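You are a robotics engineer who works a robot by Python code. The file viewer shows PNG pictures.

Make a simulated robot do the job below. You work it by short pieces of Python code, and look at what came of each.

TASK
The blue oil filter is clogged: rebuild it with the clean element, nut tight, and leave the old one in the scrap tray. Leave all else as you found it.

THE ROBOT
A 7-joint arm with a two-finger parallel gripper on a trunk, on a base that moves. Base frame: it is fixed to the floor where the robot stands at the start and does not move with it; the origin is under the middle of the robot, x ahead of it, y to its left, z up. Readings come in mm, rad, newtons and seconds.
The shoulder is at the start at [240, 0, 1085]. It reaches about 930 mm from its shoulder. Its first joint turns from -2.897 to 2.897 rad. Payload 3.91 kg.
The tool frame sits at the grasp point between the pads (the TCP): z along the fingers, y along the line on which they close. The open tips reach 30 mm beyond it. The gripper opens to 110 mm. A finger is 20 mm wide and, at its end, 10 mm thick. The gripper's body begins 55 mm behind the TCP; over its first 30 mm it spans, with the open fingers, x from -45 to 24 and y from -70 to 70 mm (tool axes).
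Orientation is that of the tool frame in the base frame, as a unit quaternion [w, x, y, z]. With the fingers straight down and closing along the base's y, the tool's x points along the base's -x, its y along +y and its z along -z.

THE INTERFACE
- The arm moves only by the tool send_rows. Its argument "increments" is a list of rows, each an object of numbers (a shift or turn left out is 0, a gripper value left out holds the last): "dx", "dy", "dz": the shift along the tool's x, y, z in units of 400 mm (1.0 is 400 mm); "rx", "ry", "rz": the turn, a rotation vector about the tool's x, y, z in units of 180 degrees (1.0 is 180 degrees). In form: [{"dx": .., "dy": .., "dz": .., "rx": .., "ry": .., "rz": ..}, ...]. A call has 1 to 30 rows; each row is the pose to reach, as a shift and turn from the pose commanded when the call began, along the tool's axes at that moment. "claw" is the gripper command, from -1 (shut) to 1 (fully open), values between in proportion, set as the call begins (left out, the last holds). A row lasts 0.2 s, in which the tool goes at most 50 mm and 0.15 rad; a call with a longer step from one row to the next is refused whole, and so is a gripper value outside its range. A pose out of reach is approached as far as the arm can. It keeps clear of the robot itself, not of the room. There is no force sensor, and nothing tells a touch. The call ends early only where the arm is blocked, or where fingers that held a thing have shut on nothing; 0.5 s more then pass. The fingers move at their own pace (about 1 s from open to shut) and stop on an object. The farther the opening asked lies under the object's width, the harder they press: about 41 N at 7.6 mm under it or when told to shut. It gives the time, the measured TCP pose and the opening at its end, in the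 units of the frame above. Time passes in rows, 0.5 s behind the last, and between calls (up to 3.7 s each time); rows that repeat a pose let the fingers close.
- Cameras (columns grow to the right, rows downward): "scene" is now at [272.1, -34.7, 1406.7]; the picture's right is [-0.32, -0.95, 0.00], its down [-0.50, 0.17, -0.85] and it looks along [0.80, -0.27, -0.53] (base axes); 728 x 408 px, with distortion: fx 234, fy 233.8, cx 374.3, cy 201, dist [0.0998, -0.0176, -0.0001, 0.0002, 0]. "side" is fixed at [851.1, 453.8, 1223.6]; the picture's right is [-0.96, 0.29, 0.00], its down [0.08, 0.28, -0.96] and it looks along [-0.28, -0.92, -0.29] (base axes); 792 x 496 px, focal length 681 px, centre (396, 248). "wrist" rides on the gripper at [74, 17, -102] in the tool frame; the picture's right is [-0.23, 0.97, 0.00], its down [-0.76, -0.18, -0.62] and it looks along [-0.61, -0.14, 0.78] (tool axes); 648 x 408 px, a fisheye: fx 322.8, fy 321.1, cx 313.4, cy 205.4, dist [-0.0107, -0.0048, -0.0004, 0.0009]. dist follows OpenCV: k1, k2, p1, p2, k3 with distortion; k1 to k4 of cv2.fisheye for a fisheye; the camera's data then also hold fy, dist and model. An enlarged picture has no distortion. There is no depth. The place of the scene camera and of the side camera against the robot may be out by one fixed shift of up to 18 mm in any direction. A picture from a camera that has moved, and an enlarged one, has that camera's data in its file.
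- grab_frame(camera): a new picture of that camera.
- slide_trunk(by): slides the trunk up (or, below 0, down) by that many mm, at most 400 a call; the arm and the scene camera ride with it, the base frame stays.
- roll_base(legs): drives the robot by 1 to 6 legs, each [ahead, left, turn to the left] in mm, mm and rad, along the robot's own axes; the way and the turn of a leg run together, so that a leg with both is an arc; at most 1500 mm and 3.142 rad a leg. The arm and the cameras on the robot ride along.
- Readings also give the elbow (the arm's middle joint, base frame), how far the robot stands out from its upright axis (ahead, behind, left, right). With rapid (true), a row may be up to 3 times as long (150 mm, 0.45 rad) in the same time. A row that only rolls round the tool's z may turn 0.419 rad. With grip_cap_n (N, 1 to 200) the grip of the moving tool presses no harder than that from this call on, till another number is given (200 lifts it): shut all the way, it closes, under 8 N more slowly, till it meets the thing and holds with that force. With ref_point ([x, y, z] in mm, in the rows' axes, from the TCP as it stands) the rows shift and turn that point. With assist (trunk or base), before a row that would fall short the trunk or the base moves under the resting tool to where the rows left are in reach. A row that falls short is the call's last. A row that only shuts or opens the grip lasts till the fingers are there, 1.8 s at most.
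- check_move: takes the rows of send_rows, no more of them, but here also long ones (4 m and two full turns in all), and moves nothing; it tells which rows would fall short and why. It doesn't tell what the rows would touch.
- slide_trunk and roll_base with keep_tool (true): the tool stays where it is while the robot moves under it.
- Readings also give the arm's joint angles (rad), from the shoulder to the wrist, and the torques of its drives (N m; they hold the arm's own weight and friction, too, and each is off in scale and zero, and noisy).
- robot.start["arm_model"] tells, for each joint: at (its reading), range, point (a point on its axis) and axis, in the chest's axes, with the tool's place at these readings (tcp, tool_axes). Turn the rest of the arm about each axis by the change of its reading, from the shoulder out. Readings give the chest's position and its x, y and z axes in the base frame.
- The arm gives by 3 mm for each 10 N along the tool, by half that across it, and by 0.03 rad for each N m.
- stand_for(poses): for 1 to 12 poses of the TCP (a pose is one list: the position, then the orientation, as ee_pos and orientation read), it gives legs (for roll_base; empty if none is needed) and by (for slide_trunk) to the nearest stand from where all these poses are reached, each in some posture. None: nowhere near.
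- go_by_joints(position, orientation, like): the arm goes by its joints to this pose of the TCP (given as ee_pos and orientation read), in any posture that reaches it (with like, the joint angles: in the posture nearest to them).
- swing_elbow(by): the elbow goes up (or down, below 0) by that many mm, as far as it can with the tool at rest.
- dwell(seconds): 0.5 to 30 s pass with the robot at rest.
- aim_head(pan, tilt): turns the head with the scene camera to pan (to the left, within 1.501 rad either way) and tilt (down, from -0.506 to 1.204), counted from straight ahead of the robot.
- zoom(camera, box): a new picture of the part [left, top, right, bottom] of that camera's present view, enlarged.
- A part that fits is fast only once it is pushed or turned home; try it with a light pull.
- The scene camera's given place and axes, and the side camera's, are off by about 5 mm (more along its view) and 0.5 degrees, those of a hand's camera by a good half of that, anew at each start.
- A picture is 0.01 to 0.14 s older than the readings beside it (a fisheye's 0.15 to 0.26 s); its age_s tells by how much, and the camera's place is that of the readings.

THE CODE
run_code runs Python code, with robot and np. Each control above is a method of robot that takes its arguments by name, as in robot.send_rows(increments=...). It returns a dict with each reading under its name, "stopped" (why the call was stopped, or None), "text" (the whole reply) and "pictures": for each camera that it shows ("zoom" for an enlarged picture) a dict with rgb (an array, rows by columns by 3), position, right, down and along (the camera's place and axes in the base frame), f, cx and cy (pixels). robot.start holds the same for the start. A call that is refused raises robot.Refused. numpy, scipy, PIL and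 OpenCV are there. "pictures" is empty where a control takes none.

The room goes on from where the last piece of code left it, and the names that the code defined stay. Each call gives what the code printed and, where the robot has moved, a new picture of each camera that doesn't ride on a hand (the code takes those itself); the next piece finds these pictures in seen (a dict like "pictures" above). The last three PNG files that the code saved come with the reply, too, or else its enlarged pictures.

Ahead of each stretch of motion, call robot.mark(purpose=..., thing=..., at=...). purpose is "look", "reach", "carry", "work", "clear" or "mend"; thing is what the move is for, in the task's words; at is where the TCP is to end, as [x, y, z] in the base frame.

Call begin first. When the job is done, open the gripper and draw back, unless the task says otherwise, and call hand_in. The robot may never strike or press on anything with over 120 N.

Request:
begin()

```text
The code runs in /workdir/runs/start0.
clock: 0.0
ee_pos: [504.1, -322.1, 1071.0]
orientation: [0.0, 0.0, 1.0, 0.0]
gripper_width: 110.1
joint angles: [-0.187, 1.929, 1.283, 1.965, 1.127, 1.682, 1.286]
joint torques: [0.24, 13.19, -9.63, -2.26, -0.02, 0.03, 0.0]
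elbow: [574.9, 32.0, 1221.5]
trunk travel left (down, up): [-600.0, 83.0]
robot x, y, heading: [-0.7, -1.0, -0.002]
stands out: [646.0, 340.0, 340.0, 392.0]
chest position: [138.8, 0.6, 1083.8]
chest axes: [[1.0, 0.0, 0.0], [0.0, 1.0, 0.0], [0.0, 0.0, 1.0]]
head pan, tilt: [-0.328, 0.56]
at 0 s; pictures: scene, side
```

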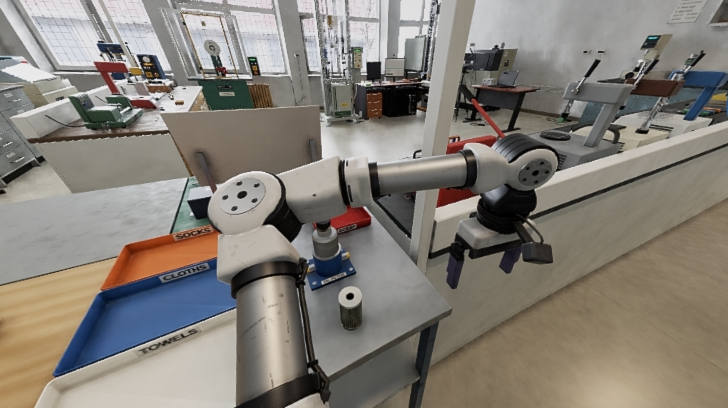

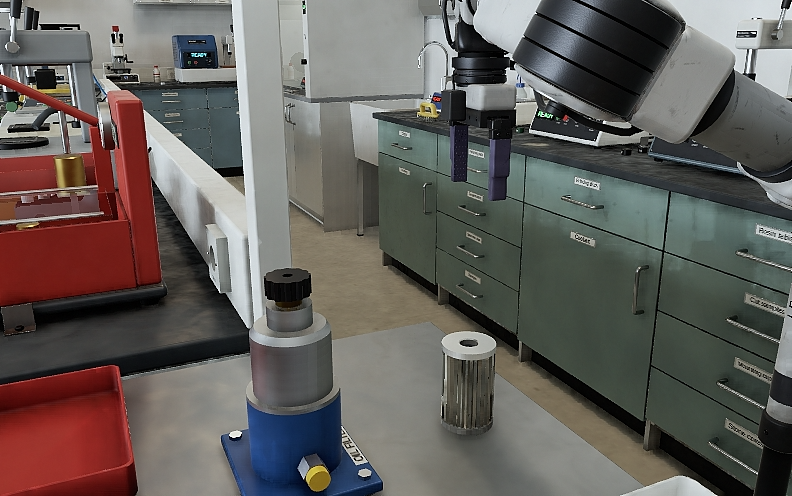

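```python
from PIL import Image
import json
print({k:v for k,v in robot.start.items() if k not in('pictures','text')})
def save(p,n): Image.fromarray(np.asarray(p['rgb']).astype('uint8')).save(n)
def info(p): return {k:v for k,v in p.items() if k!='rgb'}
for k,p in robot.start['pictures'].items(): print(k,info(p))
z1=robot.zoom(camera='side',box=[190,250,430,496])['pictures']['zoom']; save(z1,'z1.png');print(info(z1),z1['rgb'].shape)
z2=robot.zoom(camera='scene',box=[270,180,430,340])['pictures']['zoom']; save(z2,'z2.png');print(info(z2))
w=robot.grab_frame(camera='wrist')['pictures']['wrist']; save(w,'w.png');print(info(w))
```

```text
{'stopped': None, 'clock': 0.0, 'ee_pos': [504.1, -322.1, 1071.0], 'orientation': [0.0, 0.0, 1.0, 0.0], 'gripper_width': 110.1, 'joint angles': [-0.187, 1.929, 1.283, 1.965, 1.127, 1.682, 1.286], 'joint torques': [0.24, 13.19, -9.63, -2.26, -0.02, 0.03, 0.0], 'elbow': [574.9, 32.0, 1221.5], 'trunk travel left (down, up)': [-600.0, 83.0], 'robot x, y, heading': [-0.7, -1.0, -0.002], 'stands out': [646.0, 340.0, 340.0, 392.0], 'chest position': [138.8, 0.6, 1083.8], 'chest axes': [[1.0, 0.0, 0.0], [0.0, 1.0, 0.0], [0.0, 0.0, 1.0]], 'head pan, tilt': [-0.328, 0.56], 'arm_model': {'at': [-0.18745, 1.92894, 1.28264, 1.96559, 1.12783, 1.6818, 1.28613], 'range': [[-2.86234, 2.86234], [-1.15192, 2.16421], [-2.56563, 2.56563], [0.03491, 2.56563], [-2.86234, 2.86234], [-2.00713, 2.00713], [-3.00197, 3.00197]], 'point': [[100.0, 0.0, 100.0], [100.0, 0.0, 0.0], [199.4, 18.8, 37.8], [434.1, 28.9, 135.6], [433.0, -88.3, 163.4], [364.6, -321.8, 190.5], [364.6, -321.8, 120.5]], 'axis': [[0.0, 0.0, -1.0], [0.1864, -0.9825, 0.0], [0.9202, 0.1745, 0.3505], [0.3831, -0.2166, -0.898], [-0.2793, -0.9538, 0.1109], [0.9597, -0.2811, -0.0002], [-0.0002, 0.0, -1.0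]], 'slides': [False, False, False, False, False, False, False], 'tcp': [364.6, -321.8, -14.5], 'tool_axes': [[-1.0, 0.0002, 0.0002], [0.0002, 1.0, 0.0], [-0.0002, 0.0, -1.0]]}}
scene {'position': array([ 272.1,  -34.7, 1406.7]), 'right': array([-0.3215, -0.9469,  0.    ]), 'down': array([-0.5025,  0.1706, -0.8476]), 'along': array([ 0.8026, -0.2725, -0.5307]), 'f': 234.0, 'cx': 374.3, 'cy': 201.0, 'fy': 233.8, 'dist': array([ 0.0998, -0.0176, -0.0001,  0.0002,  0.    ]), 'model': 'radial', 'age_s': 0.036}
wrist {'position': array([ 431.1, -304.8, 1172.5]), 'right': array([0.2282, 0.9736, 0.0013]), 'down': array([ 0.7606, -0.1791,  0.6241]), 'along': array([ 0.6078, -0.1413, -0.7814]), 'f': 322.8, 'cx': 313.4, 'cy': 205.4, 'fy': 321.1, 'dist': array([-0.0107, -0.0048, -0.0004,  0.0009]), 'model': 'fisheye', 'age_s': 0.178}
side {'position': array([ 851.1,  453.8, 1223.6]), 'right': array([-0.9568,  0.2908,  0.    ]), 'down': array([ 0.0842,  0.2772, -0.9571]), 'along': array([-0.2783, -0.9157, -0.2898]), 'f': 681.4, 'cx': 396.0, 'cy': 248.0, 'age_s': 0.015}
{'position': array([ 851.1,  453.8, 1223.6]), 'right': array([-0.9568,  0.2908,  0.    ]), 'down': array([ 0.0842,  0.2772, -0.9571]), 'along': array([-0.2783, -0.9157, -0.2898]), 'f': 1373.8, 'cx': 569.4, 'cy': -4.0, 'age_s': 0.015} (496, 792, 3)
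{'position': array([ 272.1,  -34.7, 1406.7]), 'right': array([-0.3215, -0.9469,  0.    ]), 'down': array([-0.5025,  0.1706, -0.8476]), 'along': array([ 0.8026, -0.2725, -0.5307]), 'f': 613.9, 'cx': 425.6, 'cy': 54.9, 'age_s': 0.036}
{'position': array([ 431.1, -304.8, 1172.5]), 'right': array([0.2282, 0.9736, 0.0013]), 'down': array([ 0.7606, -0.1791,  0.6241]), 'along': array([ 0.6078, -0.1413, -0.7814]), 'f': 322.8, 'cx': 313.4, 'cy': 205.4, 'fy': 321.1, 'dist': array([-0.0107, -0.0048, -0.0004,  0.0009]), 'model': 'fisheye', 'age_s': 0.178}
at 0 s; pictures: z1.png, z2.png, w.png
```

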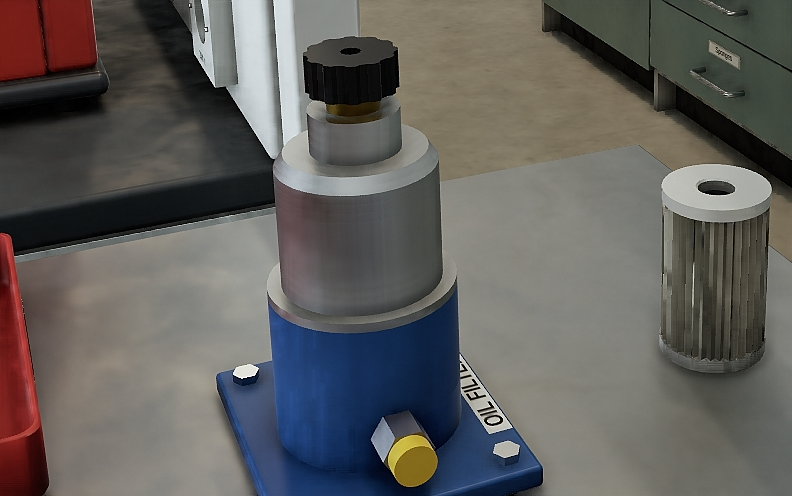

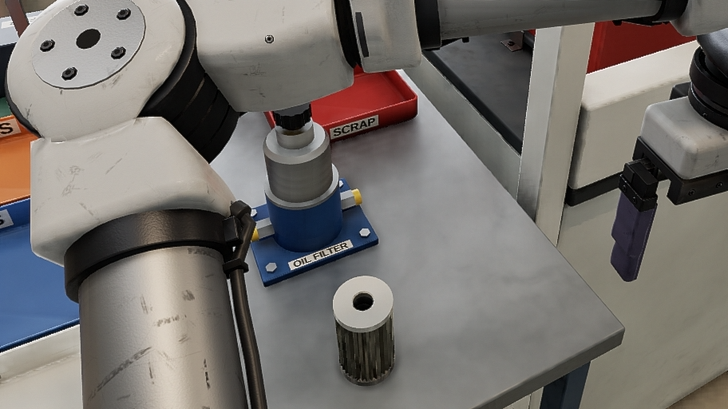

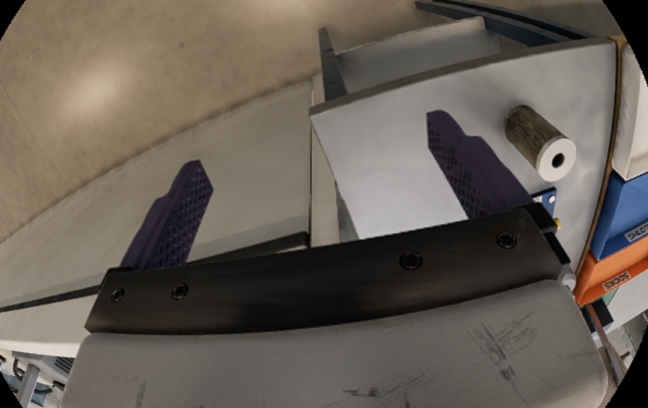

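```python
def zoom(cam,box,n):
    z=robot.zoom(camera=cam,box=box)['pictures']['zoom']; save(z,n); return z
za=zoom('side',[410,320,530,445],'za.png');print(info(za))
zb=zoom('side',[230,260,350,360],'zb.png');print(info(zb))
zc=zoom('scene',[295,215,385,335],'zc.png');print(info(zc))
```

```text
{'position': array([ 851.1,  453.8, 1223.6]), 'right': array([-0.9568,  0.2908,  0.    ]), 'down': array([ 0.0842,  0.2772, -0.9571]), 'along': array([-0.2783, -0.9157, -0.2898]), 'f': 2703.7, 'cx': 102.4, 'cy': -285.7, 'age_s': 0.015}
{'position': array([ 851.1,  453.8, 1223.6]), 'right': array([-0.9568,  0.2908,  0.    ]), 'down': array([ 0.0842,  0.2772, -0.9571]), 'along': array([-0.2783, -0.9157, -0.2898]), 'f': 3379.6, 'cx': 921.8, 'cy': -59.5, 'age_s': 0.015}
{'position': array([ 272.1,  -34.7, 1406.7]), 'right': array([-0.3215, -0.9469,  0.    ]), 'down': array([-0.5025,  0.1706, -0.8476]), 'along': array([ 0.8026, -0.2725, -0.5307]), 'f': 821.2, 'cx': 482.8, 'cy': -48.6, 'age_s': 0.036}
at 0 s; pictures: za.png, zb.png, zc.png
```

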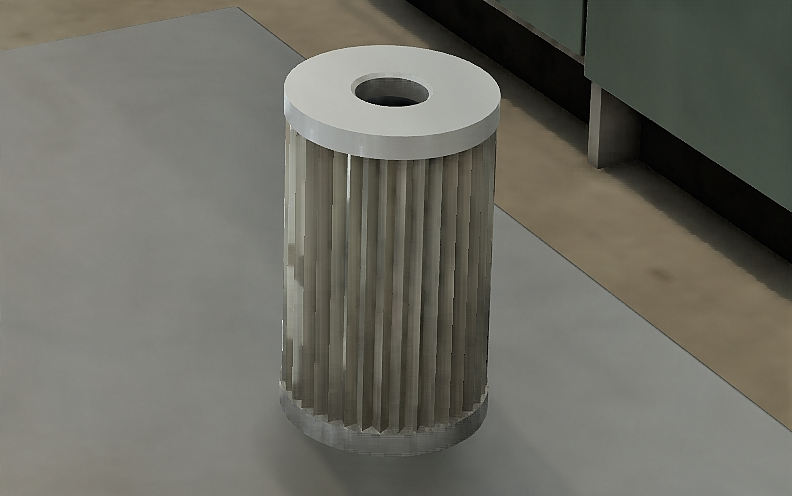

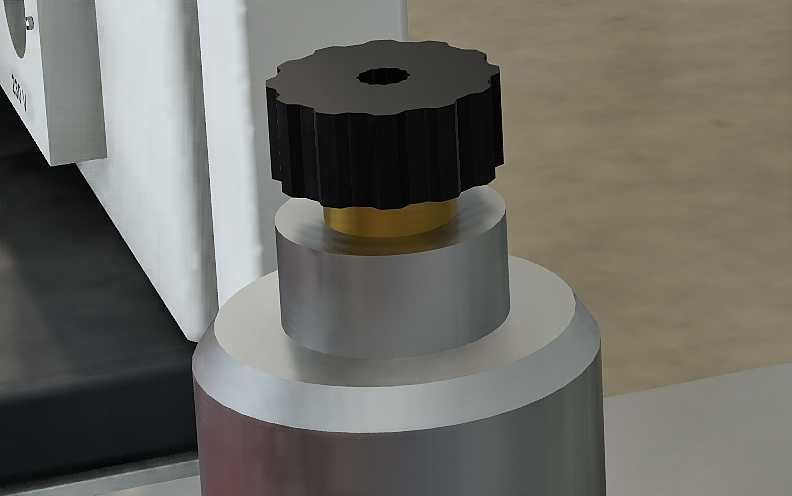

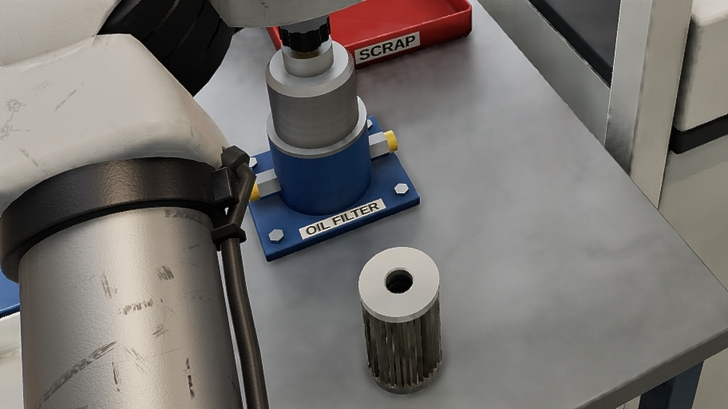

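```python
import cv2
from scipy.spatial.transform import Rotation as Rot
def ray(p,u,v):
    f=p['f'];fy=p.get('fy',f)
    K=np.array([[f,0,p['cx']],[0,fy,p['cy']],[0,0,1.]])
    m=p.get('model')
    pt=np.array([[[u,v]]],float)
    if m=='fisheye': x,y=cv2.fisheye.undistortPoints(pt,K,np.array(p['dist'],float))[0,0]
    elif m=='radial': x,y=cv2.undistortPoints(pt,K,np.array(p['dist'],float))[0,0]
    else: x,y=(u-p['cx'])/f,(v-p['cy'])/fy
    d=x*np.array(p['right'])+y*np.array(p['down'])+np.array(p['along'])
    return np.array(p['position'],float),d/np.linalg.norm(d)
def proj(p,P):
    P=np.atleast_2d(np.array(P,float))-p['position']
    c=np.stack([P@p['right'],P@p['down'],P@p['along']],1)
    f=p['f'];fy=p.get('fy',f)
    K=np.array([[f,0,p['cx']],[0,fy,p['cy']],[0,0,1.]])
    m=p.get('model')
    if m=='fisheye': return cv2.fisheye.projectPoints(c[None],np.zeros(3),np.zeros(3),K,np.array(p['dist'],float))[0][0]
    return cv2.projectPoints(c,np.zeros(3),np.zeros(3),K,np.array(p['dist'],float) if m=='radial' else None)[0][:,0]
def tri(*obs):
    A=np.zeros((3,3));b=np.zeros(3);rs=[ray(*o) for o in obs]
    for o,d in rs:
        M=np.eye(3)-np.outer(d,d);A+=M;b+=M@o
    P=np.linalg.solve(A,b)
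    return P.round(1),[round(float(np.linalg.norm(np.cross(P-o,d))),1) for o,d in rs]
def atz(p,u,v,z):
    o,d=ray(p,u,v);return (o+d*(z-o[2])/d[2]).round(1)
print('elem top',tri((za,392,90),(zc,399,281)), tri((za,392,90),(w,557,160)),tri((zc,399,281),(w,557,160)))
print('bolt1',tri((z1,506,449),(zc,276,234)))
print('bolt2',tri((z1,246,371),(zc,367,122)))
print('table corner',tri((za,238,7),(z2,625,329)),tri((za,238,7),(w,311,112)),tri((z2,625,329),(w,311,112)))
print('nut bottom', tri((zb,388,170),(zc,305,36)))
print('bowl shoulder', tri((zb,395,315),(zc,310,65)))
```

```text
elem top (array([609.6, -93.3, 947.6]), [3.2, 3.2]) (array([608. , -96.9, 947.2]), [2.7, 2.7]) (array([609.2, -91.9, 942.8]), [0.4, 0.4])
bolt1 (array([732. , -20.4, 878.2]), [2.9, 2.9])
bolt2 (array([ 831.1, -113.2,  877.8]), [2.0, 2.0])
table corner (array([ 559.3, -339.5,  862.3]), [3.7, 3.7]) (array([ 557.3, -338. ,  862.8]), [5.6, 5.6]) (array([ 552.4, -334.6,  865.9]), [1.5, 1.5])
nut bottom (array([ 782.5,  -66.6, 1025.4]), [2.7, 2.7])
bowl shoulder (array([781.7, -67.5, 998.6]), [3.6, 3.6])
at 0 s; pictures: none, as the robot has not moved
```

```python
zf=zoom('side',[420,80,540,210],'zf.png');print(info(zf))
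zg=zoom('scene',[430,200,560,300],'zg.png');print(info(zg))
zt=zoom('side',[0,330,270,496],'zt.png');print(info(zt))
T0=np.array(robot.start['ee_pos'])
for s in (-1,1):
    for d in (55,65):
        for xx in (-10,10):
            P=T0+[xx,s*d,-30]; print(s,d,xx,proj(zf,P).round(0),proj(zg,P).round(0),proj(w,P).round(0))
print(atz(z2,417,118,863),atz(z2,417,97,890),atz(z2,400,68,890))
print(tri((z2,415,97),(robot.start['pictures']['side'],117,366)))
r=robot.check_move(increments=[dict(dx=-(782-504)/400,dy=(322-67)/400,dz=-30/400)])
print(r['text'])
```

```text
{'position': array([ 851.1,  453.8, 1223.6]), 'right': array([-0.9568,  0.2908,  0.    ]), 'down': array([ 0.0842,  0.2772, -0.9571]), 'along': array([-0.2783, -0.9157, -0.2898]), 'f': 2599.7, 'cx': 75.5, 'cy': 641.0, 'age_s': 0.015}
{'position': array([ 272.1,  -34.7, 1406.7]), 'right': array([-0.3215, -0.9469,  0.    ]), 'down': array([-0.5025,  0.1706, -0.8476]), 'along': array([ 0.8026, -0.2725, -0.5307]), 'f': 975.6, 'cx': -118.0, 'cy': 4.1, 'age_s': 0.036}
{'position': array([ 851.1,  453.8, 1223.6]), 'right': array([-0.9568,  0.2908,  0.    ]), 'down': array([ 0.0842,  0.2772, -0.9571]), 'along': array([-0.2783, -0.9157, -0.2898]), 'f': 1998.7, 'cx': 1161.6, 'cy': -231.5, 'age_s': 0.015}
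-1 55 -10 [[360. 397.]] [[412. 297.]] [[199. 163.]]
-1 55 10 [[307. 401.]] [[381. 267.]] [[215. 194.]]
-1 65 -10 [[349. 392.]] [[428. 292.]] [[183. 167.]]
-1 65 10 [[296. 395.]] [[397. 262.]] [[199. 198.]]
1 55 -10 [[498. 465.]] [[215. 360.]] [[426. 115.]]
1 55 10 [[439. 469.]] [[189. 325.]] [[428. 153.]]
1 65 -10 [[512. 472.]] [[196. 366.]] [[446. 112.]]
1 65 10 [[453. 476.]] [[171. 331.]] [[447. 149.]]
[ 936.9 -247.4  863. ] [ 950.1 -251.9  890. ] [1030.3 -250.7  890. ]
(array([ 941.3, -246.3,  899.1]), [1.4, 1.4])
every row is in reach
at 0 s; pictures: scene, side, zf.png, zg.png, zt.png
```

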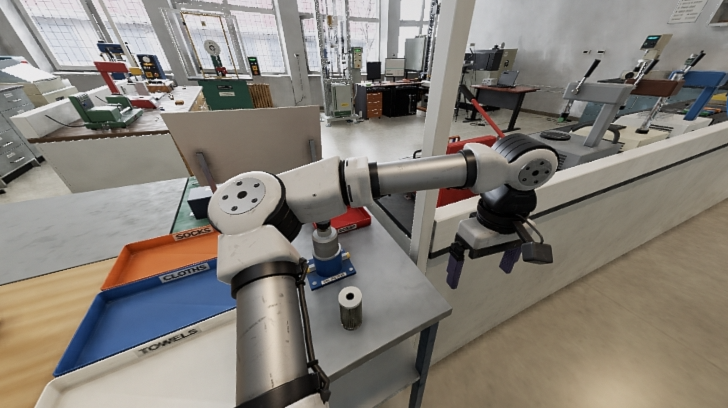

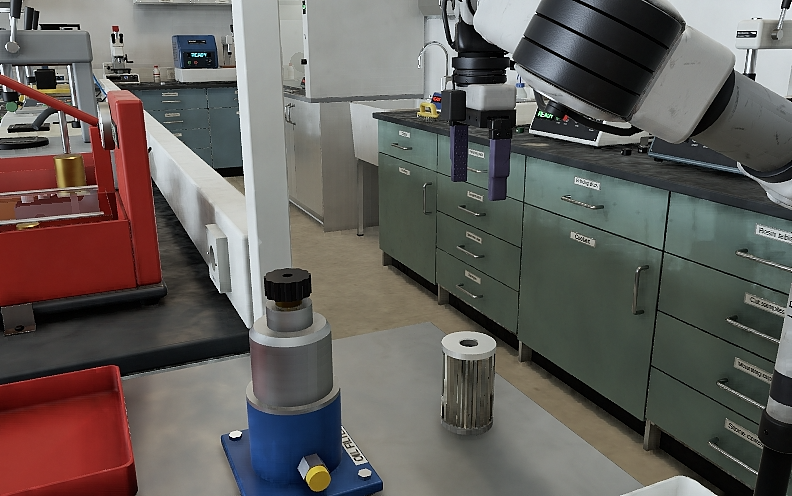

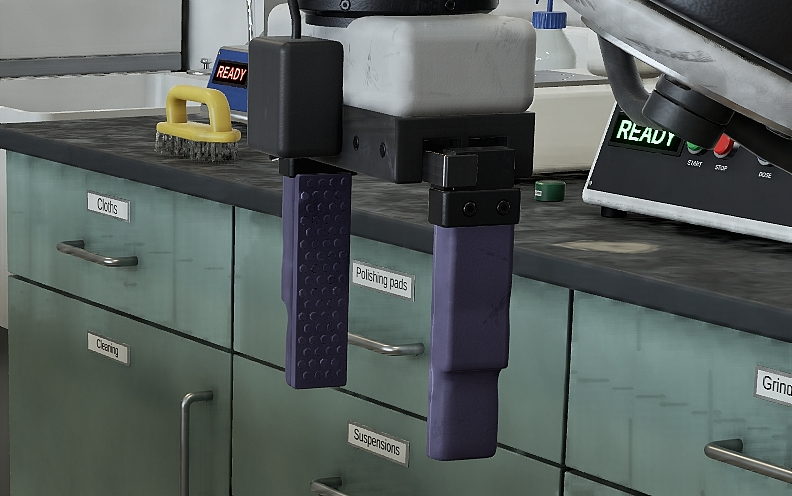

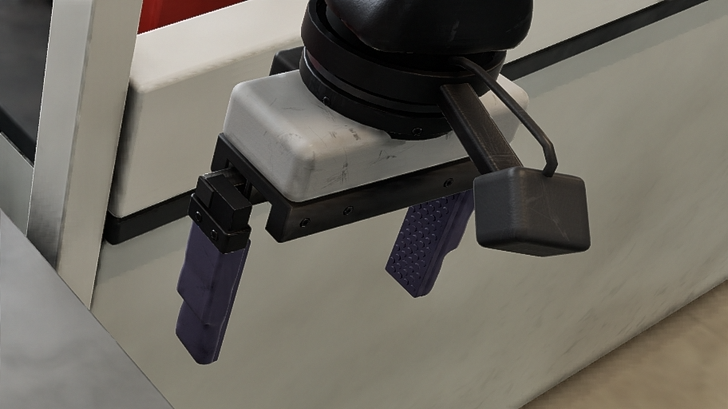

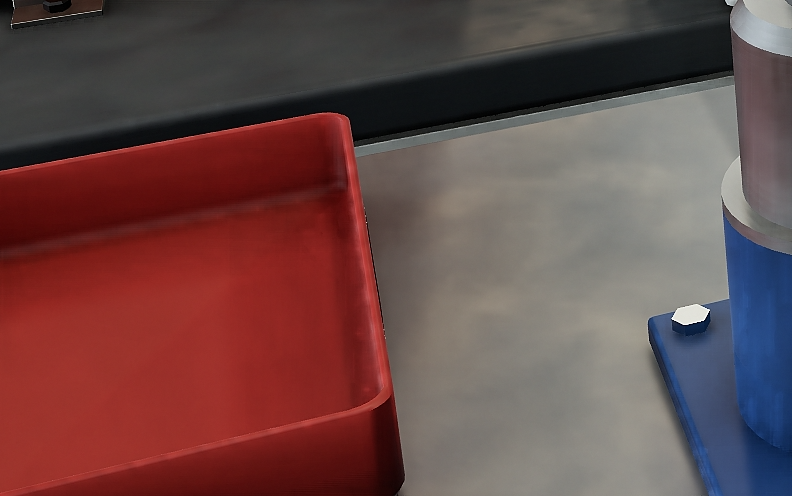

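```python
S0=robot.start['pictures']['side'];C0=robot.start['pictures']['scene']
print('tray',atz(zt,388,397,899),atz(zt,345,115,899),atz(zt,0,468,899))
def xy_int(a,b):
    (o1,d1),(o2,d2)=ray(*a),ray(*b)
    t=np.linalg.solve(np.array([d1[:2],-d2[:2]]).T,(o2-o1)[:2]);return (o1+t[0]*d1).round(0),(o2+t[1]*d2).round(0)
print('post',xy_int((S0,266,200),(C0,432,160)))
print('table edge',atz(z2,420,78,863),atz(z2,625,329,863),atz(z2,470,405,863),atz(w,612,40,863),atz(w,640,45,863))
print('orange/blue trays', atz(C0,218,228,895),atz(C0,232,308,895),atz(w,622,170,895),atz(w,628,45,895),atz(w,580,280,895))
q=[0,0,1,0]
print(robot.stand_for(poses=[[779,-65,1046]+q,[779,-65,1140]+q,[607,-92,940]+q,[990,-150,945]+q,[990,-150,1050]+q,[700,-200,896]+q]))
```

```text
tray [916.2 -63.3 899. ] [ 941.7 -248.8  899. ] [1010.7  -59.4  899. ]
post (array([ 768., -360., 1041.]), array([ 768., -360., 1173.]))
table edge [1032.3 -283.5  863. ] [ 555.5 -336.   863. ] [ 536.3 -165.4  863. ] [497.8  64.7 863. ] [499.8 137.3 863. ]
orange/blue trays [1052.8  256.2  895. ] [709.2 165.1 895. ] [686.3 108.7 895. ] [494.8  62.2 895. ] [961.2 128.2 895. ]
{'stopped': None, 'text': 'legs: [[150.0, 75.0, 0.0]]\nby: 0.0', 'legs': [[150.0, 75.0, 0.0]], 'by': 0.0, 'pictures': {}}
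at 0 s; pictures: scene, side
```

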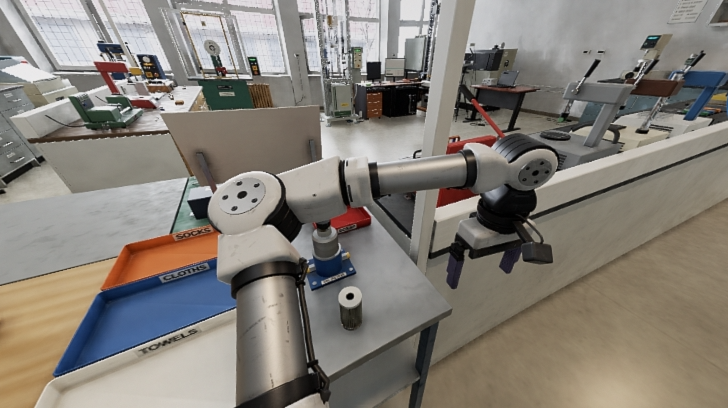

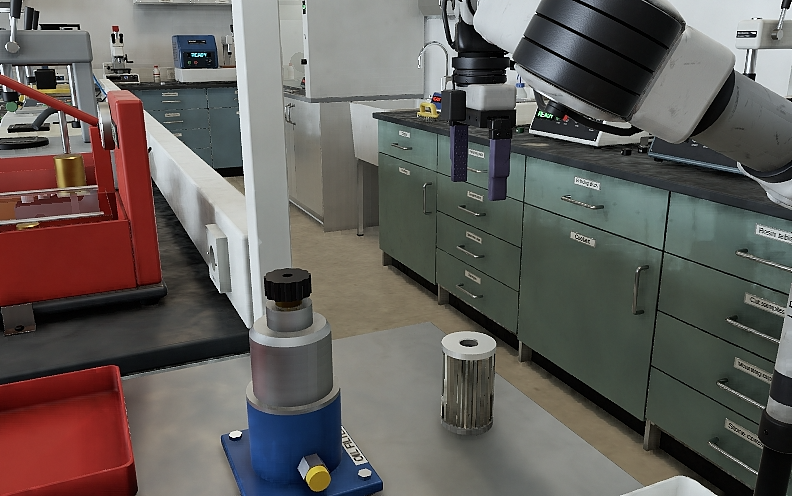

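```python
R0=np.diag([-1.,1,-1])
def Ry(yaw): return Rot.from_rotvec([0,0,yaw]).as_matrix()@R0
cmd={'p':np.array(robot.start['ee_pos'],float),'yaw':0.0}
def mkrow(p,yaw):
    d=Ry(cmd['yaw']).T@(np.array(p,float)-cmd['p'])/400
    return dict(dx=float(d[0]),dy=float(d[1]),dz=float(d[2]),rz=float(-(yaw-cmd['yaw'])/np.pi))
for sh in (0,60,70,80):
    o=np.array([sh,0,0])
    pts=[[779,-65,1090],[779,-65,1150],[779,-65,1000],[779,-65,1130],[980,-135,1080],[980,-135,940],[980,-135,1100],[607,-92,1100],[607,-92,935]]
    print(sh,robot.check_move(increments=[mkrow(np.array(p)-o,0) for p in pts])['text'])
```

```text
0 would fall short: row 5, 6, 7, 8 (row 5: the arm is stretched; short by 65.0 mm and 0.0 rad; another posture of the arm reaches the last pose; with assist the robot looks for a place from which the rows are in reach)
60 would fall short: row 7 (row 7: the arm is stretched; short by 16.0 mm and 0.0 rad; another posture of the arm reaches the last pose; with assist the robot looks for a place from which the rows are in reach)
70 every row is in reach
80 every row is in reach
at 0 s; pictures: scene, side
```

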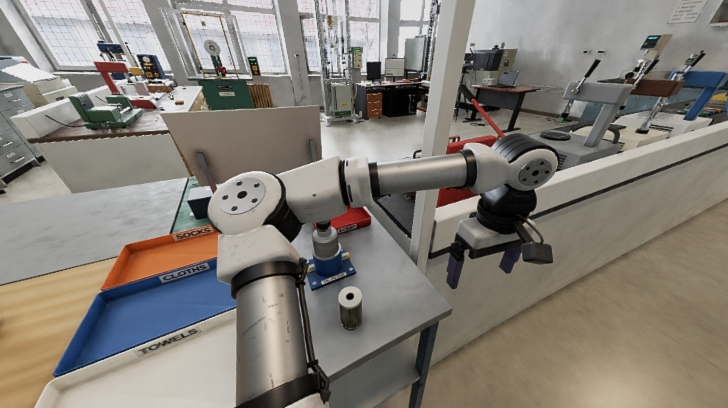

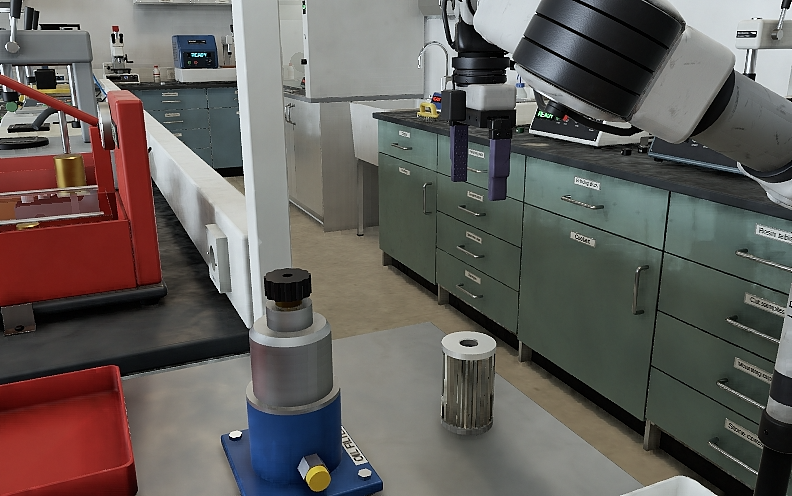

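```python
def show(r):
    print({k:r.get(k) for k in ('stopped','clock','ee_pos','orientation','gripper_width','joint angles','joint torques','elbow','chest position','robot x, y, heading')})
robot.mark(purpose='reach',thing='nut of the blue oil filter',at=[779,-65,1085])
r=robot.roll_base(legs=[[80,0,0]]);show(r);print(r['text'])
```

```text
{'stopped': None, 'clock': 1.4, 'ee_pos': [584.5, -320.8, 1069.6], 'orientation': [0.0, -0.001, 1.0, 0.0], 'gripper_width': 110.1, 'joint angles': [-0.187, 1.929, 1.283, 1.965, 1.127, 1.682, 1.286], 'joint torques': [0.06, 13.1, -9.63, -2.37, -0.08, 0.05, 0.04], 'elbow': [652.7, 30.5, 1221.5], 'chest position': [219.9, 0.3, 1084.3], 'robot x, y, heading': [81.3, -2.4, 0.007]}
clock: 1.4
ee_pos: [584.5, -320.8, 1069.6]
orientation: [0.0, -0.001, 1.0, 0.0]
gripper_width: 110.1
joint angles: [-0.187, 1.929, 1.283, 1.965, 1.127, 1.682, 1.286]
joint torques: [0.06, 13.1, -9.63, -2.37, -0.08, 0.05, 0.04]
elbow: [652.7, 30.5, 1221.5]
trunk travel left (down, up): [-600.0, 83.0]
robot x, y, heading: [81.3, -2.4, 0.007]
stands out: [646.0, 340.0, 340.0, 392.0]
chest position: [219.9, 0.3, 1084.3]
chest axes: [[1.0, 0.0018, -0.0006], [-0.0018, 1.0, 0.0], [0.0006, 0.0, 1.0]]
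head pan, tilt: [-0.328, 0.56]
at 1 s; pictures: scene, side
```

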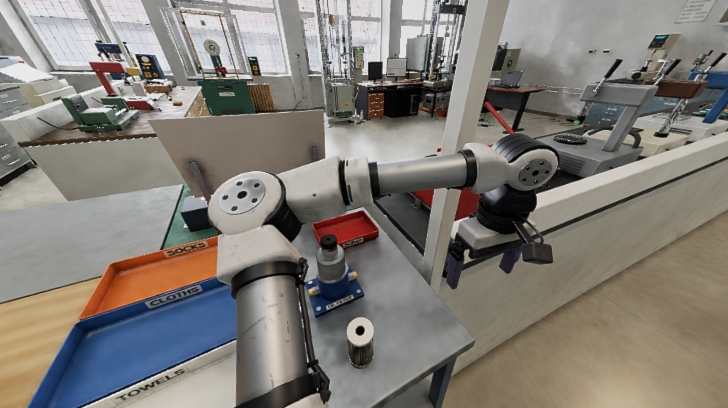

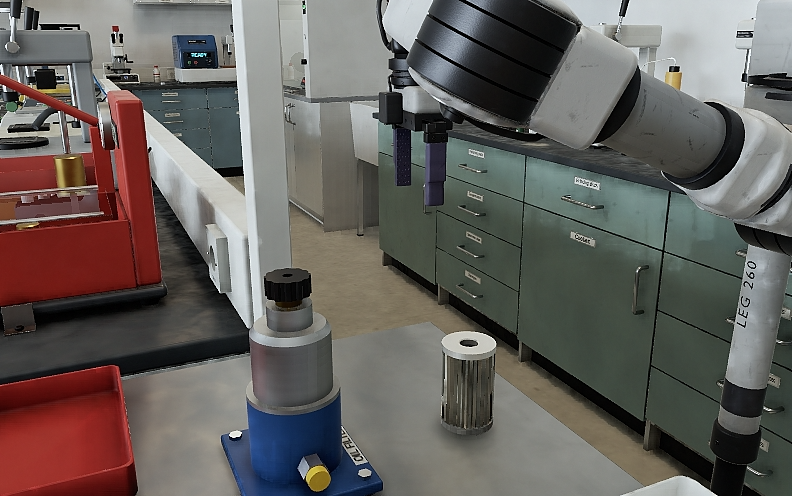

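```python
C1=seen['scene']
zc1=zoom('scene',[295,205,395,320],'zc1.png');print(info(zc1))
ze1=robot.zoom(camera='scene',box=[325,305,395,375])['pictures']['zoom']
w1=robot.grab_frame(camera='wrist')['pictures']['wrist']
cmd['p']=np.array([584.9,-321.0,1070.2]);cmd['yaw']=0.0018
log=[]
def claw_of(mm): return float(np.clip(mm/55-1,-1,1))
def send(poses,mm=None,quiet=False,**kw):
    rows=[mkrow(p,y) for p,y in poses]
    if mm is not None: kw['claw']=claw_of(mm)
    r=robot.send_rows(increments=rows,**kw)
    if r['stopped'] is None:
        cmd['p']=np.array(poses[-1][0],float);cmd['yaw']=poses[-1][1]
    else: print('STOPPED',r['text'])
    log.append((cmd['p'].copy(),cmd['yaw'],r))
    q=r['orientation'];Rm=Rot.from_quat([q[1],q[2],q[3],q[0]]).as_matrix()
    e=Rot.from_matrix(Rm@Ry(poses[-1][1]).T).as_rotvec()
    if not quiet: print('t',r['clock'],'cmd',np.round(poses[-1][0],1),round(poses[-1][1],3),'ee',r['ee_pos'],'roterr',e.round(3),'w',r['gripper_width'],'\n   j',r['joint angles'],'tq',r['joint torques'],'elbow',r['elbow'],'chest',r['chest position'])
    return r
def path(wps,yaw1=None,v=40,rad=40,vend=None,ywin=(0,1)):
    # smooth path through way points with rounded corners, eased at both ends
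    P=[cmd['p']]+[np.array(x,float) for x in wps]
    pts=[P[0]]
    for i in range(1,len(P)-1):
        a,b,c=P[i-1:i+2];la,lc=np.linalg.norm(b-a),np.linalg.norm(c-b)
        rr=rad[i-1] if isinstance(rad,(list,tuple)) else rad
        ra=min(rr,la*(1 if i==1 else .5));rc=min(rr,lc*(1 if i==len(P)-2 else .5))
        s=b+(a-b)/la*ra;e=b+(c-b)/lc*rc
        for t in np.linspace(0,1,12): pts.append((1-t)**2*s+2*t*(1-t)*b+t*t*e)
    pts.append(P[-1]);pts=np.array(pts)
    L=np.r_[0,np.cumsum(np.linalg.norm(np.diff(pts,axis=0),axis=1))]
    y0=cmd['yaw'];y1=y0 if yaw1 is None else yaw1
    ss=np.linspace(0,L[-1],600)
    u=np.clip((ss/L[-1]-ywin[0])/(ywin[1]-ywin[0]),0,1);yy=y0+(y1-y0)*u
    ve=min(v,8) if vend is None else vend
    vv=np.minimum(v,np.minimum(np.sqrt(min(v,8)**2+2*14*ss),np.sqrt(ve**2+2*8*(L[-1]-ss))))
    dt=np.maximum(np.diff(ss)/vv[1:],np.abs(np.diff(yy))/0.14)
    tt=np.r_[0,np.cumsum(dt)];n=int(np.ceil(tt[-1]))
    out=[]
    for k in range(1,n+1):
        s=np.interp(tt[-1]*k/n,tt,ss)
        out.append((np.array([np.interp(s,L,pts[:,j]) for j in range(3)]),float(np.interp(s,ss,yy))))
    return out
ps=path([[779,-65,1085]],yaw1=-0.45);print(len(ps))
try:
    r=send(ps,mm=62)
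except Exception as e: print(repr(e))
w2=robot.grab_frame(camera='wrist')['pictures']['wrist'];save(w2,'w2.png');print(info(w2))
zs2=zoom('side',[210,180,370,330],'zs2.png');print(info(zs2))
```

```text
{'position': array([ 351.4,  -34.2, 1406.5]), 'right': array([-3.199e-01, -9.475e-01,  2.000e-04]), 'down': array([-0.5033,  0.1698, -0.8472]), 'along': array([ 0.8027, -0.2711, -0.5312]), 'f': 851.5, 'cx': 469.0, 'cy': -14.6, 'age_s': 0.025}
11
t 4.0 cmd [ 779.  -65. 1085.] -0.45 ee [776.9, -62.6, 1085.9] roterr [-0.003 -0.003  0.   ] w 62.5 
   j [-0.81, 1.862, 1.26, 1.787, 1.213, 1.792, 2.531] tq [0.59, 14.84, -9.61, -1.96, 0.04, 0.03, -0.03] elbow [575.6, 224.5, 1201.2] chest [219.8, 0.3, 1084.5]
{'position': array([ 718.6,  -16.4, 1186.3]), 'right': array([6.274e-01, 7.787e-01, 4.000e-04]), 'down': array([ 0.6072, -0.4896,  0.6257]), 'along': array([ 0.4874, -0.3924, -0.7801]), 'f': 322.8, 'cx': 313.4, 'cy': 205.4, 'fy': 321.1, 'dist': array([-0.0107, -0.0048, -0.0004,  0.0009]), 'model': 'fisheye', 'age_s': 0.192}
{'position': array([ 851.1,  453.8, 1223.6]), 'right': array([-0.9568,  0.2908,  0.    ]), 'down': array([ 0.0842,  0.2772, -0.9571]), 'along': array([-0.2783, -0.9157, -0.2898]), 'f': 2253.1, 'cx': 746.5, 'cy': 224.9, 'age_s': 0.028}
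at 4 s; pictures: scene, side, zc1.png, w2.png, zs2.png
```

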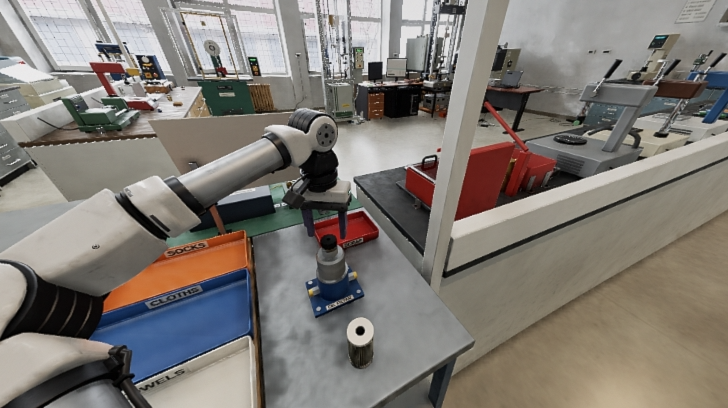

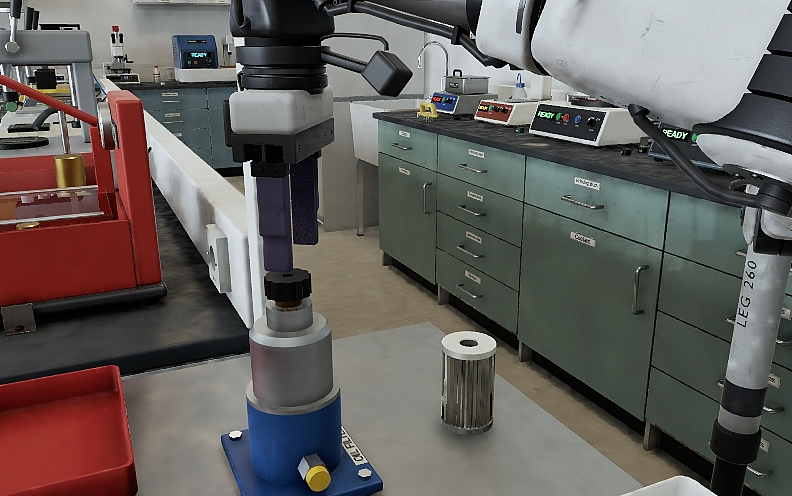

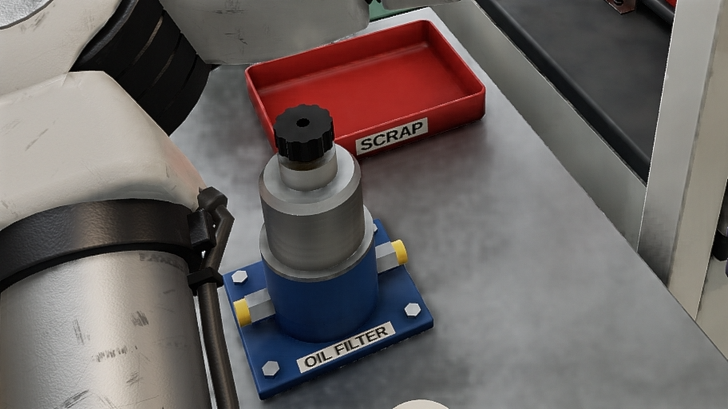

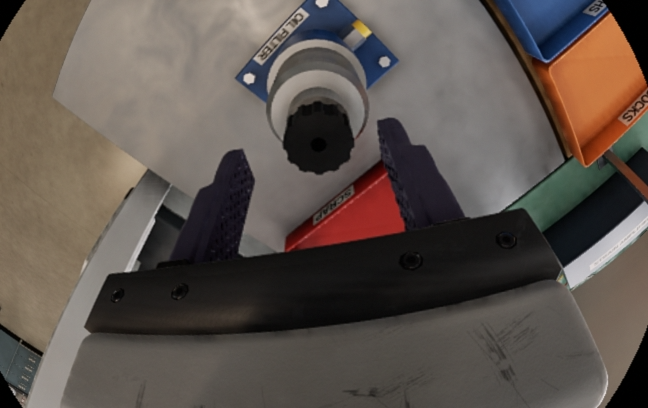

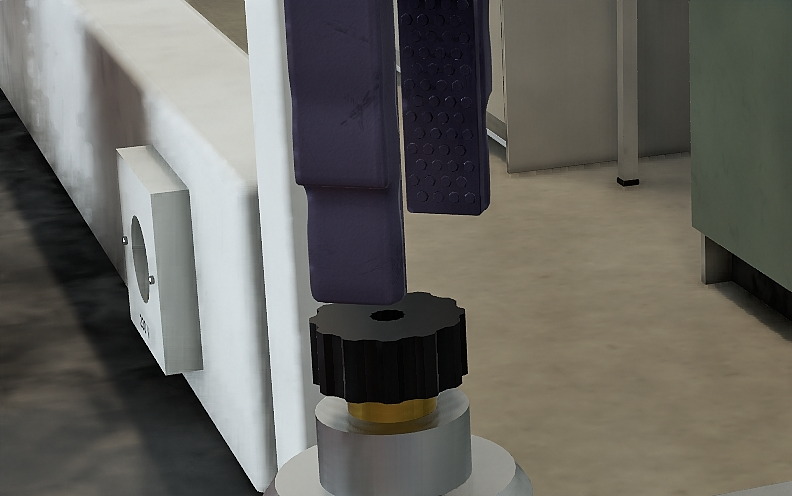

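```python
W0=robot.start['pictures']['wrist']
def camR(p):
    M=np.array([p['right'],p['down'],p['along']],float).T
    U,_,Vt=np.linalg.svd(M);return U@Vt
Rtc=R0.T@camR(W0); ptc=R0.T@(W0['position']-np.array([504.6,-321.8,1070.5]))
def tool_from(w):
    R=camR(w)@Rtc.T;return w['position']-R@ptc,R
print(tool_from(w1)[0],tool_from(w2))
def circ(c,rad,n=72): 
    a=np.linspace(0,2*np.pi,n+1);return np.array(c,float)+np.stack([np.cos(a),np.sin(a),0*a],1)*rad
def fingers(T,R,wd):
    out=[]
    for s in(-1,1):
        out.append(T+np.array([[-10,s*wd/2,-10],[-10,s*wd/2,30],[10,s*wd/2,30],[10,s*wd/2,-10]])@R.T)
        out.append(T+np.array([[-10,s*wd/2,30],[-10,s*(wd/2+10),30],[10,s*(wd/2+10),30],[10,s*wd/2,30]])@R.T)
    return out
def overlay(p,lines,n,shift=(0,0,0),sc=2,gamma=0.7,crop=None):
    im=(255*(np.asarray(p['rgb'])/255.)**gamma).astype('uint8')
    im=cv2.resize(im,None,fx=sc,fy=sc,interpolation=cv2.INTER_CUBIC)
    for L in lines:
        uv=proj(p,np.array(L)-np.array(shift))*sc
        cv2.polylines(im,[np.round(uv*16).astype(np.int32)],False,(0,255,0),1,cv2.LINE_AA,4)
    if crop: im=im[crop[1]*sc:crop[3]*sc,crop[0]*sc:crop[2]*sc]
    Image.fromarray(im).save(n)
zw2=robot.zoom(camera='wrist',box=[200,20,440,220])['pictures']['zoom']
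zc2=robot.zoom(camera='scene',box=[290,200,370,270])['pictures']['zoom']
print('nut top',tri((zb,383,76),(zc1,303,121.5)),tri((zb,383,76),(w2,318.5,144.5)))
T,R=tool_from(w2)
N=tri((zb,383,76),(zc1,303,121.5))[0]
Ls=fingers(T,R,62.3)+[circ(N,19),circ(N,4)]
overlay(zs2,Ls,'o1.png',crop=(200,50,600,450));overlay(zc2,Ls,'o2.png',crop=(150,0,580,408));overlay(zw2,Ls,'o3.png')
```

```text
[ 583.79776151 -320.71550799 1069.34054744] (array([ 777.58864561,  -63.77638346, 1084.46155942]), array([[-0.90128867,  0.43321773,  0.001065  ],
       [ 0.43321503,  0.90128817, -0.00209   ],
       [-0.0018653 , -0.00142232, -0.99999725]]))
nut top (array([ 782.9,  -67.3, 1042.2]), [1.8, 1.8]) (array([ 782. ,  -62.9, 1043.7]), [2.9, 2.9])
at 4 s; pictures: o1.png, o2.png, o3.png
```

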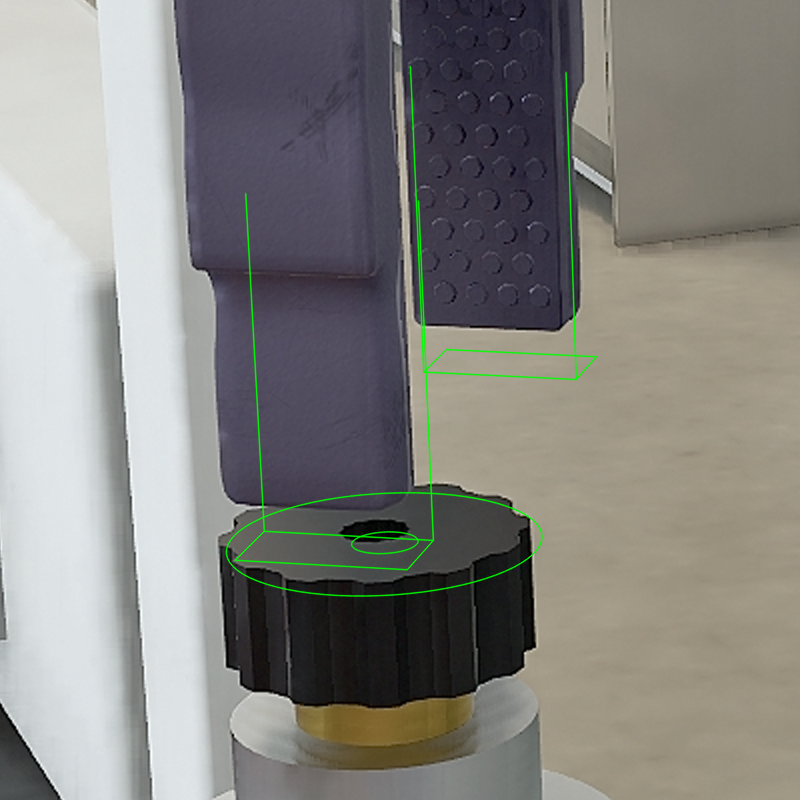

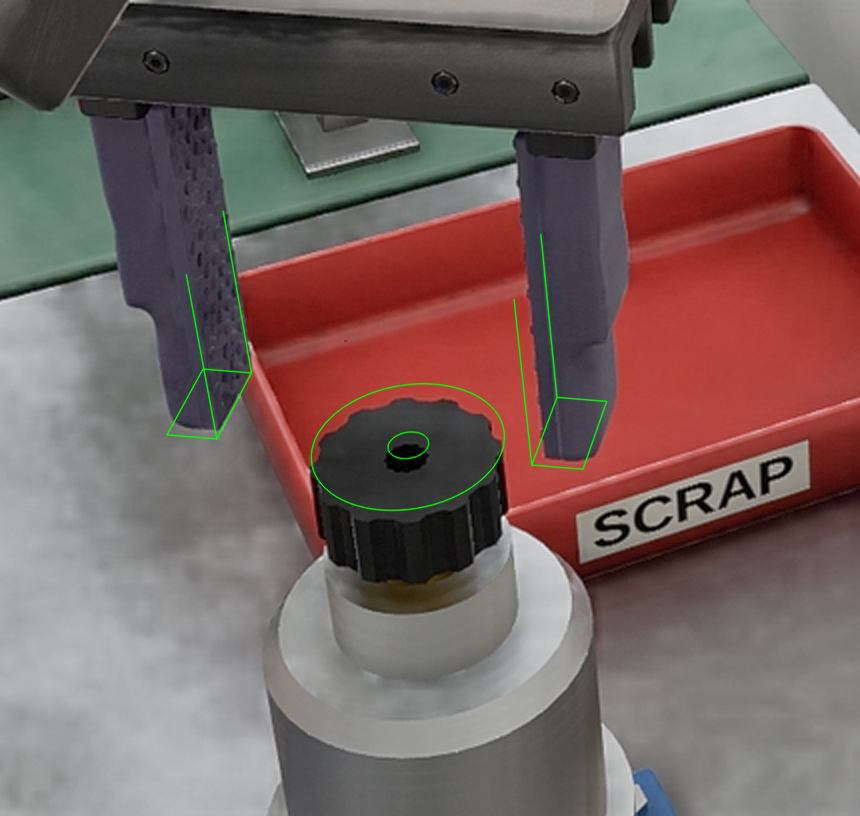

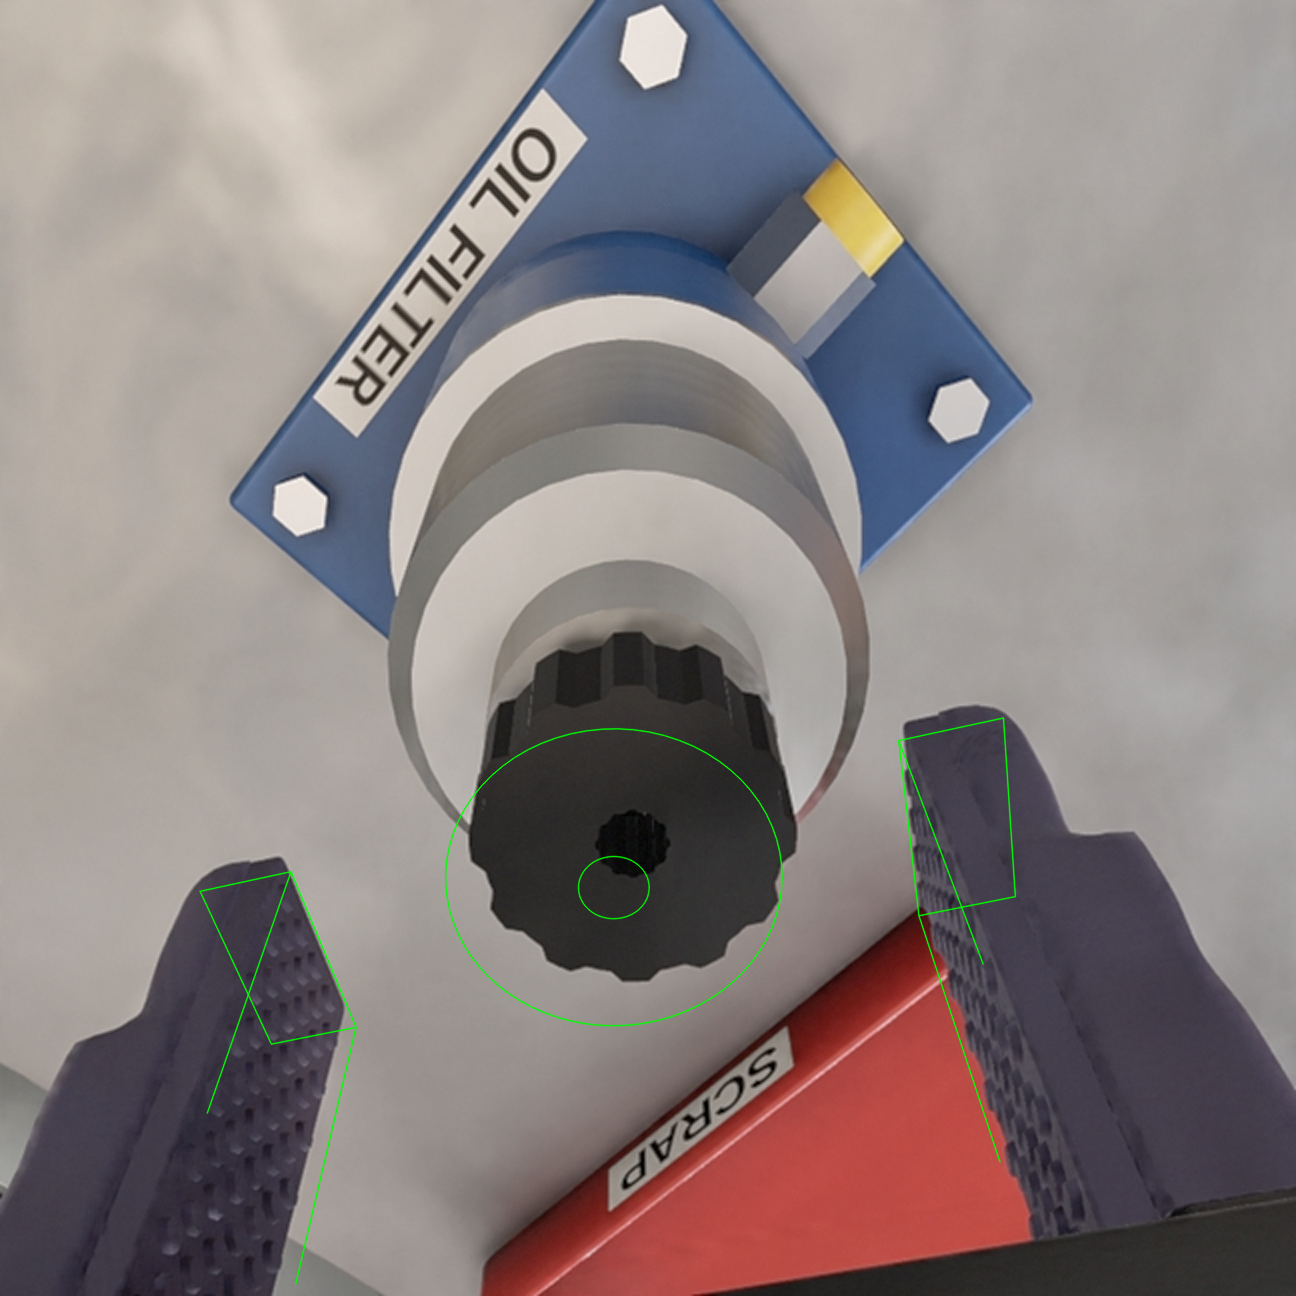

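```python
a,b,c=(zs2,393,341.5),(zc2,350.5,232.5),(zw2,317,429)
print(tri(a,b,c),tri(a,b),tri(a,c),tri(b,c))
N=tri(a,b,c)[0]
o,d=ray(zs2,387,315.5);Pn=o+d*((N-o)@d);SH=N-Pn;print('side shift',SH)
# heights of the parts along the axis, from the side camera
def zfront(p,u,v,C,rad):
    o,d=ray(p,u,v);o=o+SH
    t=(np.linalg.norm(C[:2]-o[:2])-rad)/np.linalg.norm(d[:2]);return round(float(o[2]+t*d[2]),1)
print('nut top',zfront(zb,385,115,N,19),'nut bottom',zfront(zb,389,209,N,19),'collar bottom',zfront(zb,391,237,N,11),'neck top',zfront(zb,391,256,N,19),'neck bottom',zfront(zb,396,358,N,19),'chamfer low',zfront(zb,398,433,N,34.5))
print('flange top',zfront(z1,362,325,N,41),'flange bottom',zfront(z1,362,333,N,41),'blue bottom',zfront(z1,350,474,N,41))
```

```text
(array([ 783.3,  -65.1, 1037.4]), [0.2, 0.4, 0.4]) (array([ 783.1,  -65.5, 1037.4]), [0.2, 0.2]) (array([ 783.3,  -64.6, 1037.8]), [0.0, 0.0]) (array([ 784.1,  -65.3, 1036.2]), [0.2, 0.2])
side shift [-0.8010916   2.27167097 -6.28207728]
nut top 1037.5 nut bottom 1021.7 collar bottom 1013.8 neck top 1013.7 neck bottom 996.1 chamfer low 990.2
flange top 938.1 flange bottom 934.6 blue bottom 870.9
at 4 s; pictures: none, as the robot has not moved
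```

```python
cmd['p']=np.array([777.8,-64.0,1084.6])
AX=np.array([783.3,-65.1])
def ax(z,d=(0,0)): return np.array([AX[0]+d[0],AX[1]+d[1],z])
robot.mark(purpose='reach',thing='nut of the blue oil filter',at=list(ax(1048)))
r=send(path([ax(1070),ax(1048)],yaw1=-0.75,v=20,rad=10),mm=62)
def look(tag,wd,extra=[],zs=(210,200,370,350),zc_=(290,210,370,280),zw=(200,70,440,270)):
    w=robot.grab_frame(camera='wrist')['pictures']['wrist'];T,R=tool_from(w);print('T',T.round(1))
    a=robot.zoom(camera='side',box=list(zs))['pictures']['zoom']
    b=robot.zoom(camera='scene',box=list(zc_))['pictures']['zoom']
    c=robot.zoom(camera='wrist',box=list(zw))['pictures']['zoom']
    pics[tag]=(a,b,c,w,T,R)
    Ls=fingers(T,R,wd)+extra
    overlay(a,Ls,'o1.png',shift=SH,crop=(150,0,650,496));overlay(b,Ls,'o2.png',shift=SC,crop=(150,0,580,408));overlay(c,Ls,'o3.png',shift=R@SW,sc=1)
pics={}
o,d=ray(zc2,353,229);SC=N-(o+d*((N-o)@d))
o,d=ray(zw2,316,421.5);SW=tool_from(w2)[1].T@(N-(o+d*((N-o)@d)));print(SC,SW)
look('a',62.3,[circ(N,19),circ(N,4)])
print(robot.check_move(increments=[mkrow(ax(1048+0.1*k),-0.75+0.4*k) for k in range(1,15)])['text'])
```

```text
t 4.9 cmd [ 783.3  -65.1 1048. ] -0.75 ee [784.2, -65.8, 1048.4] roterr [-0.004 -0.    -0.002] w 62.5 
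   j [-0.796, 1.782, 1.297, 1.815, 1.293, 1.777, 2.815] tq [1.02, 15.62, -10.2, -1.53, -0.03, 0.13, 0.01] elbow [588.1, 227.3, 1171.3] chest [219.8, 0.4, 1084.5]
[-0.49805025  1.53306775 -0.71926095] [-1.47839357 -0.53861055 -0.82022858]
T [ 783.4  -66.1 1047.8]
every row is in reach
at 5 s; pictures: scene, side, o1.png, o2.png, o3.png
```

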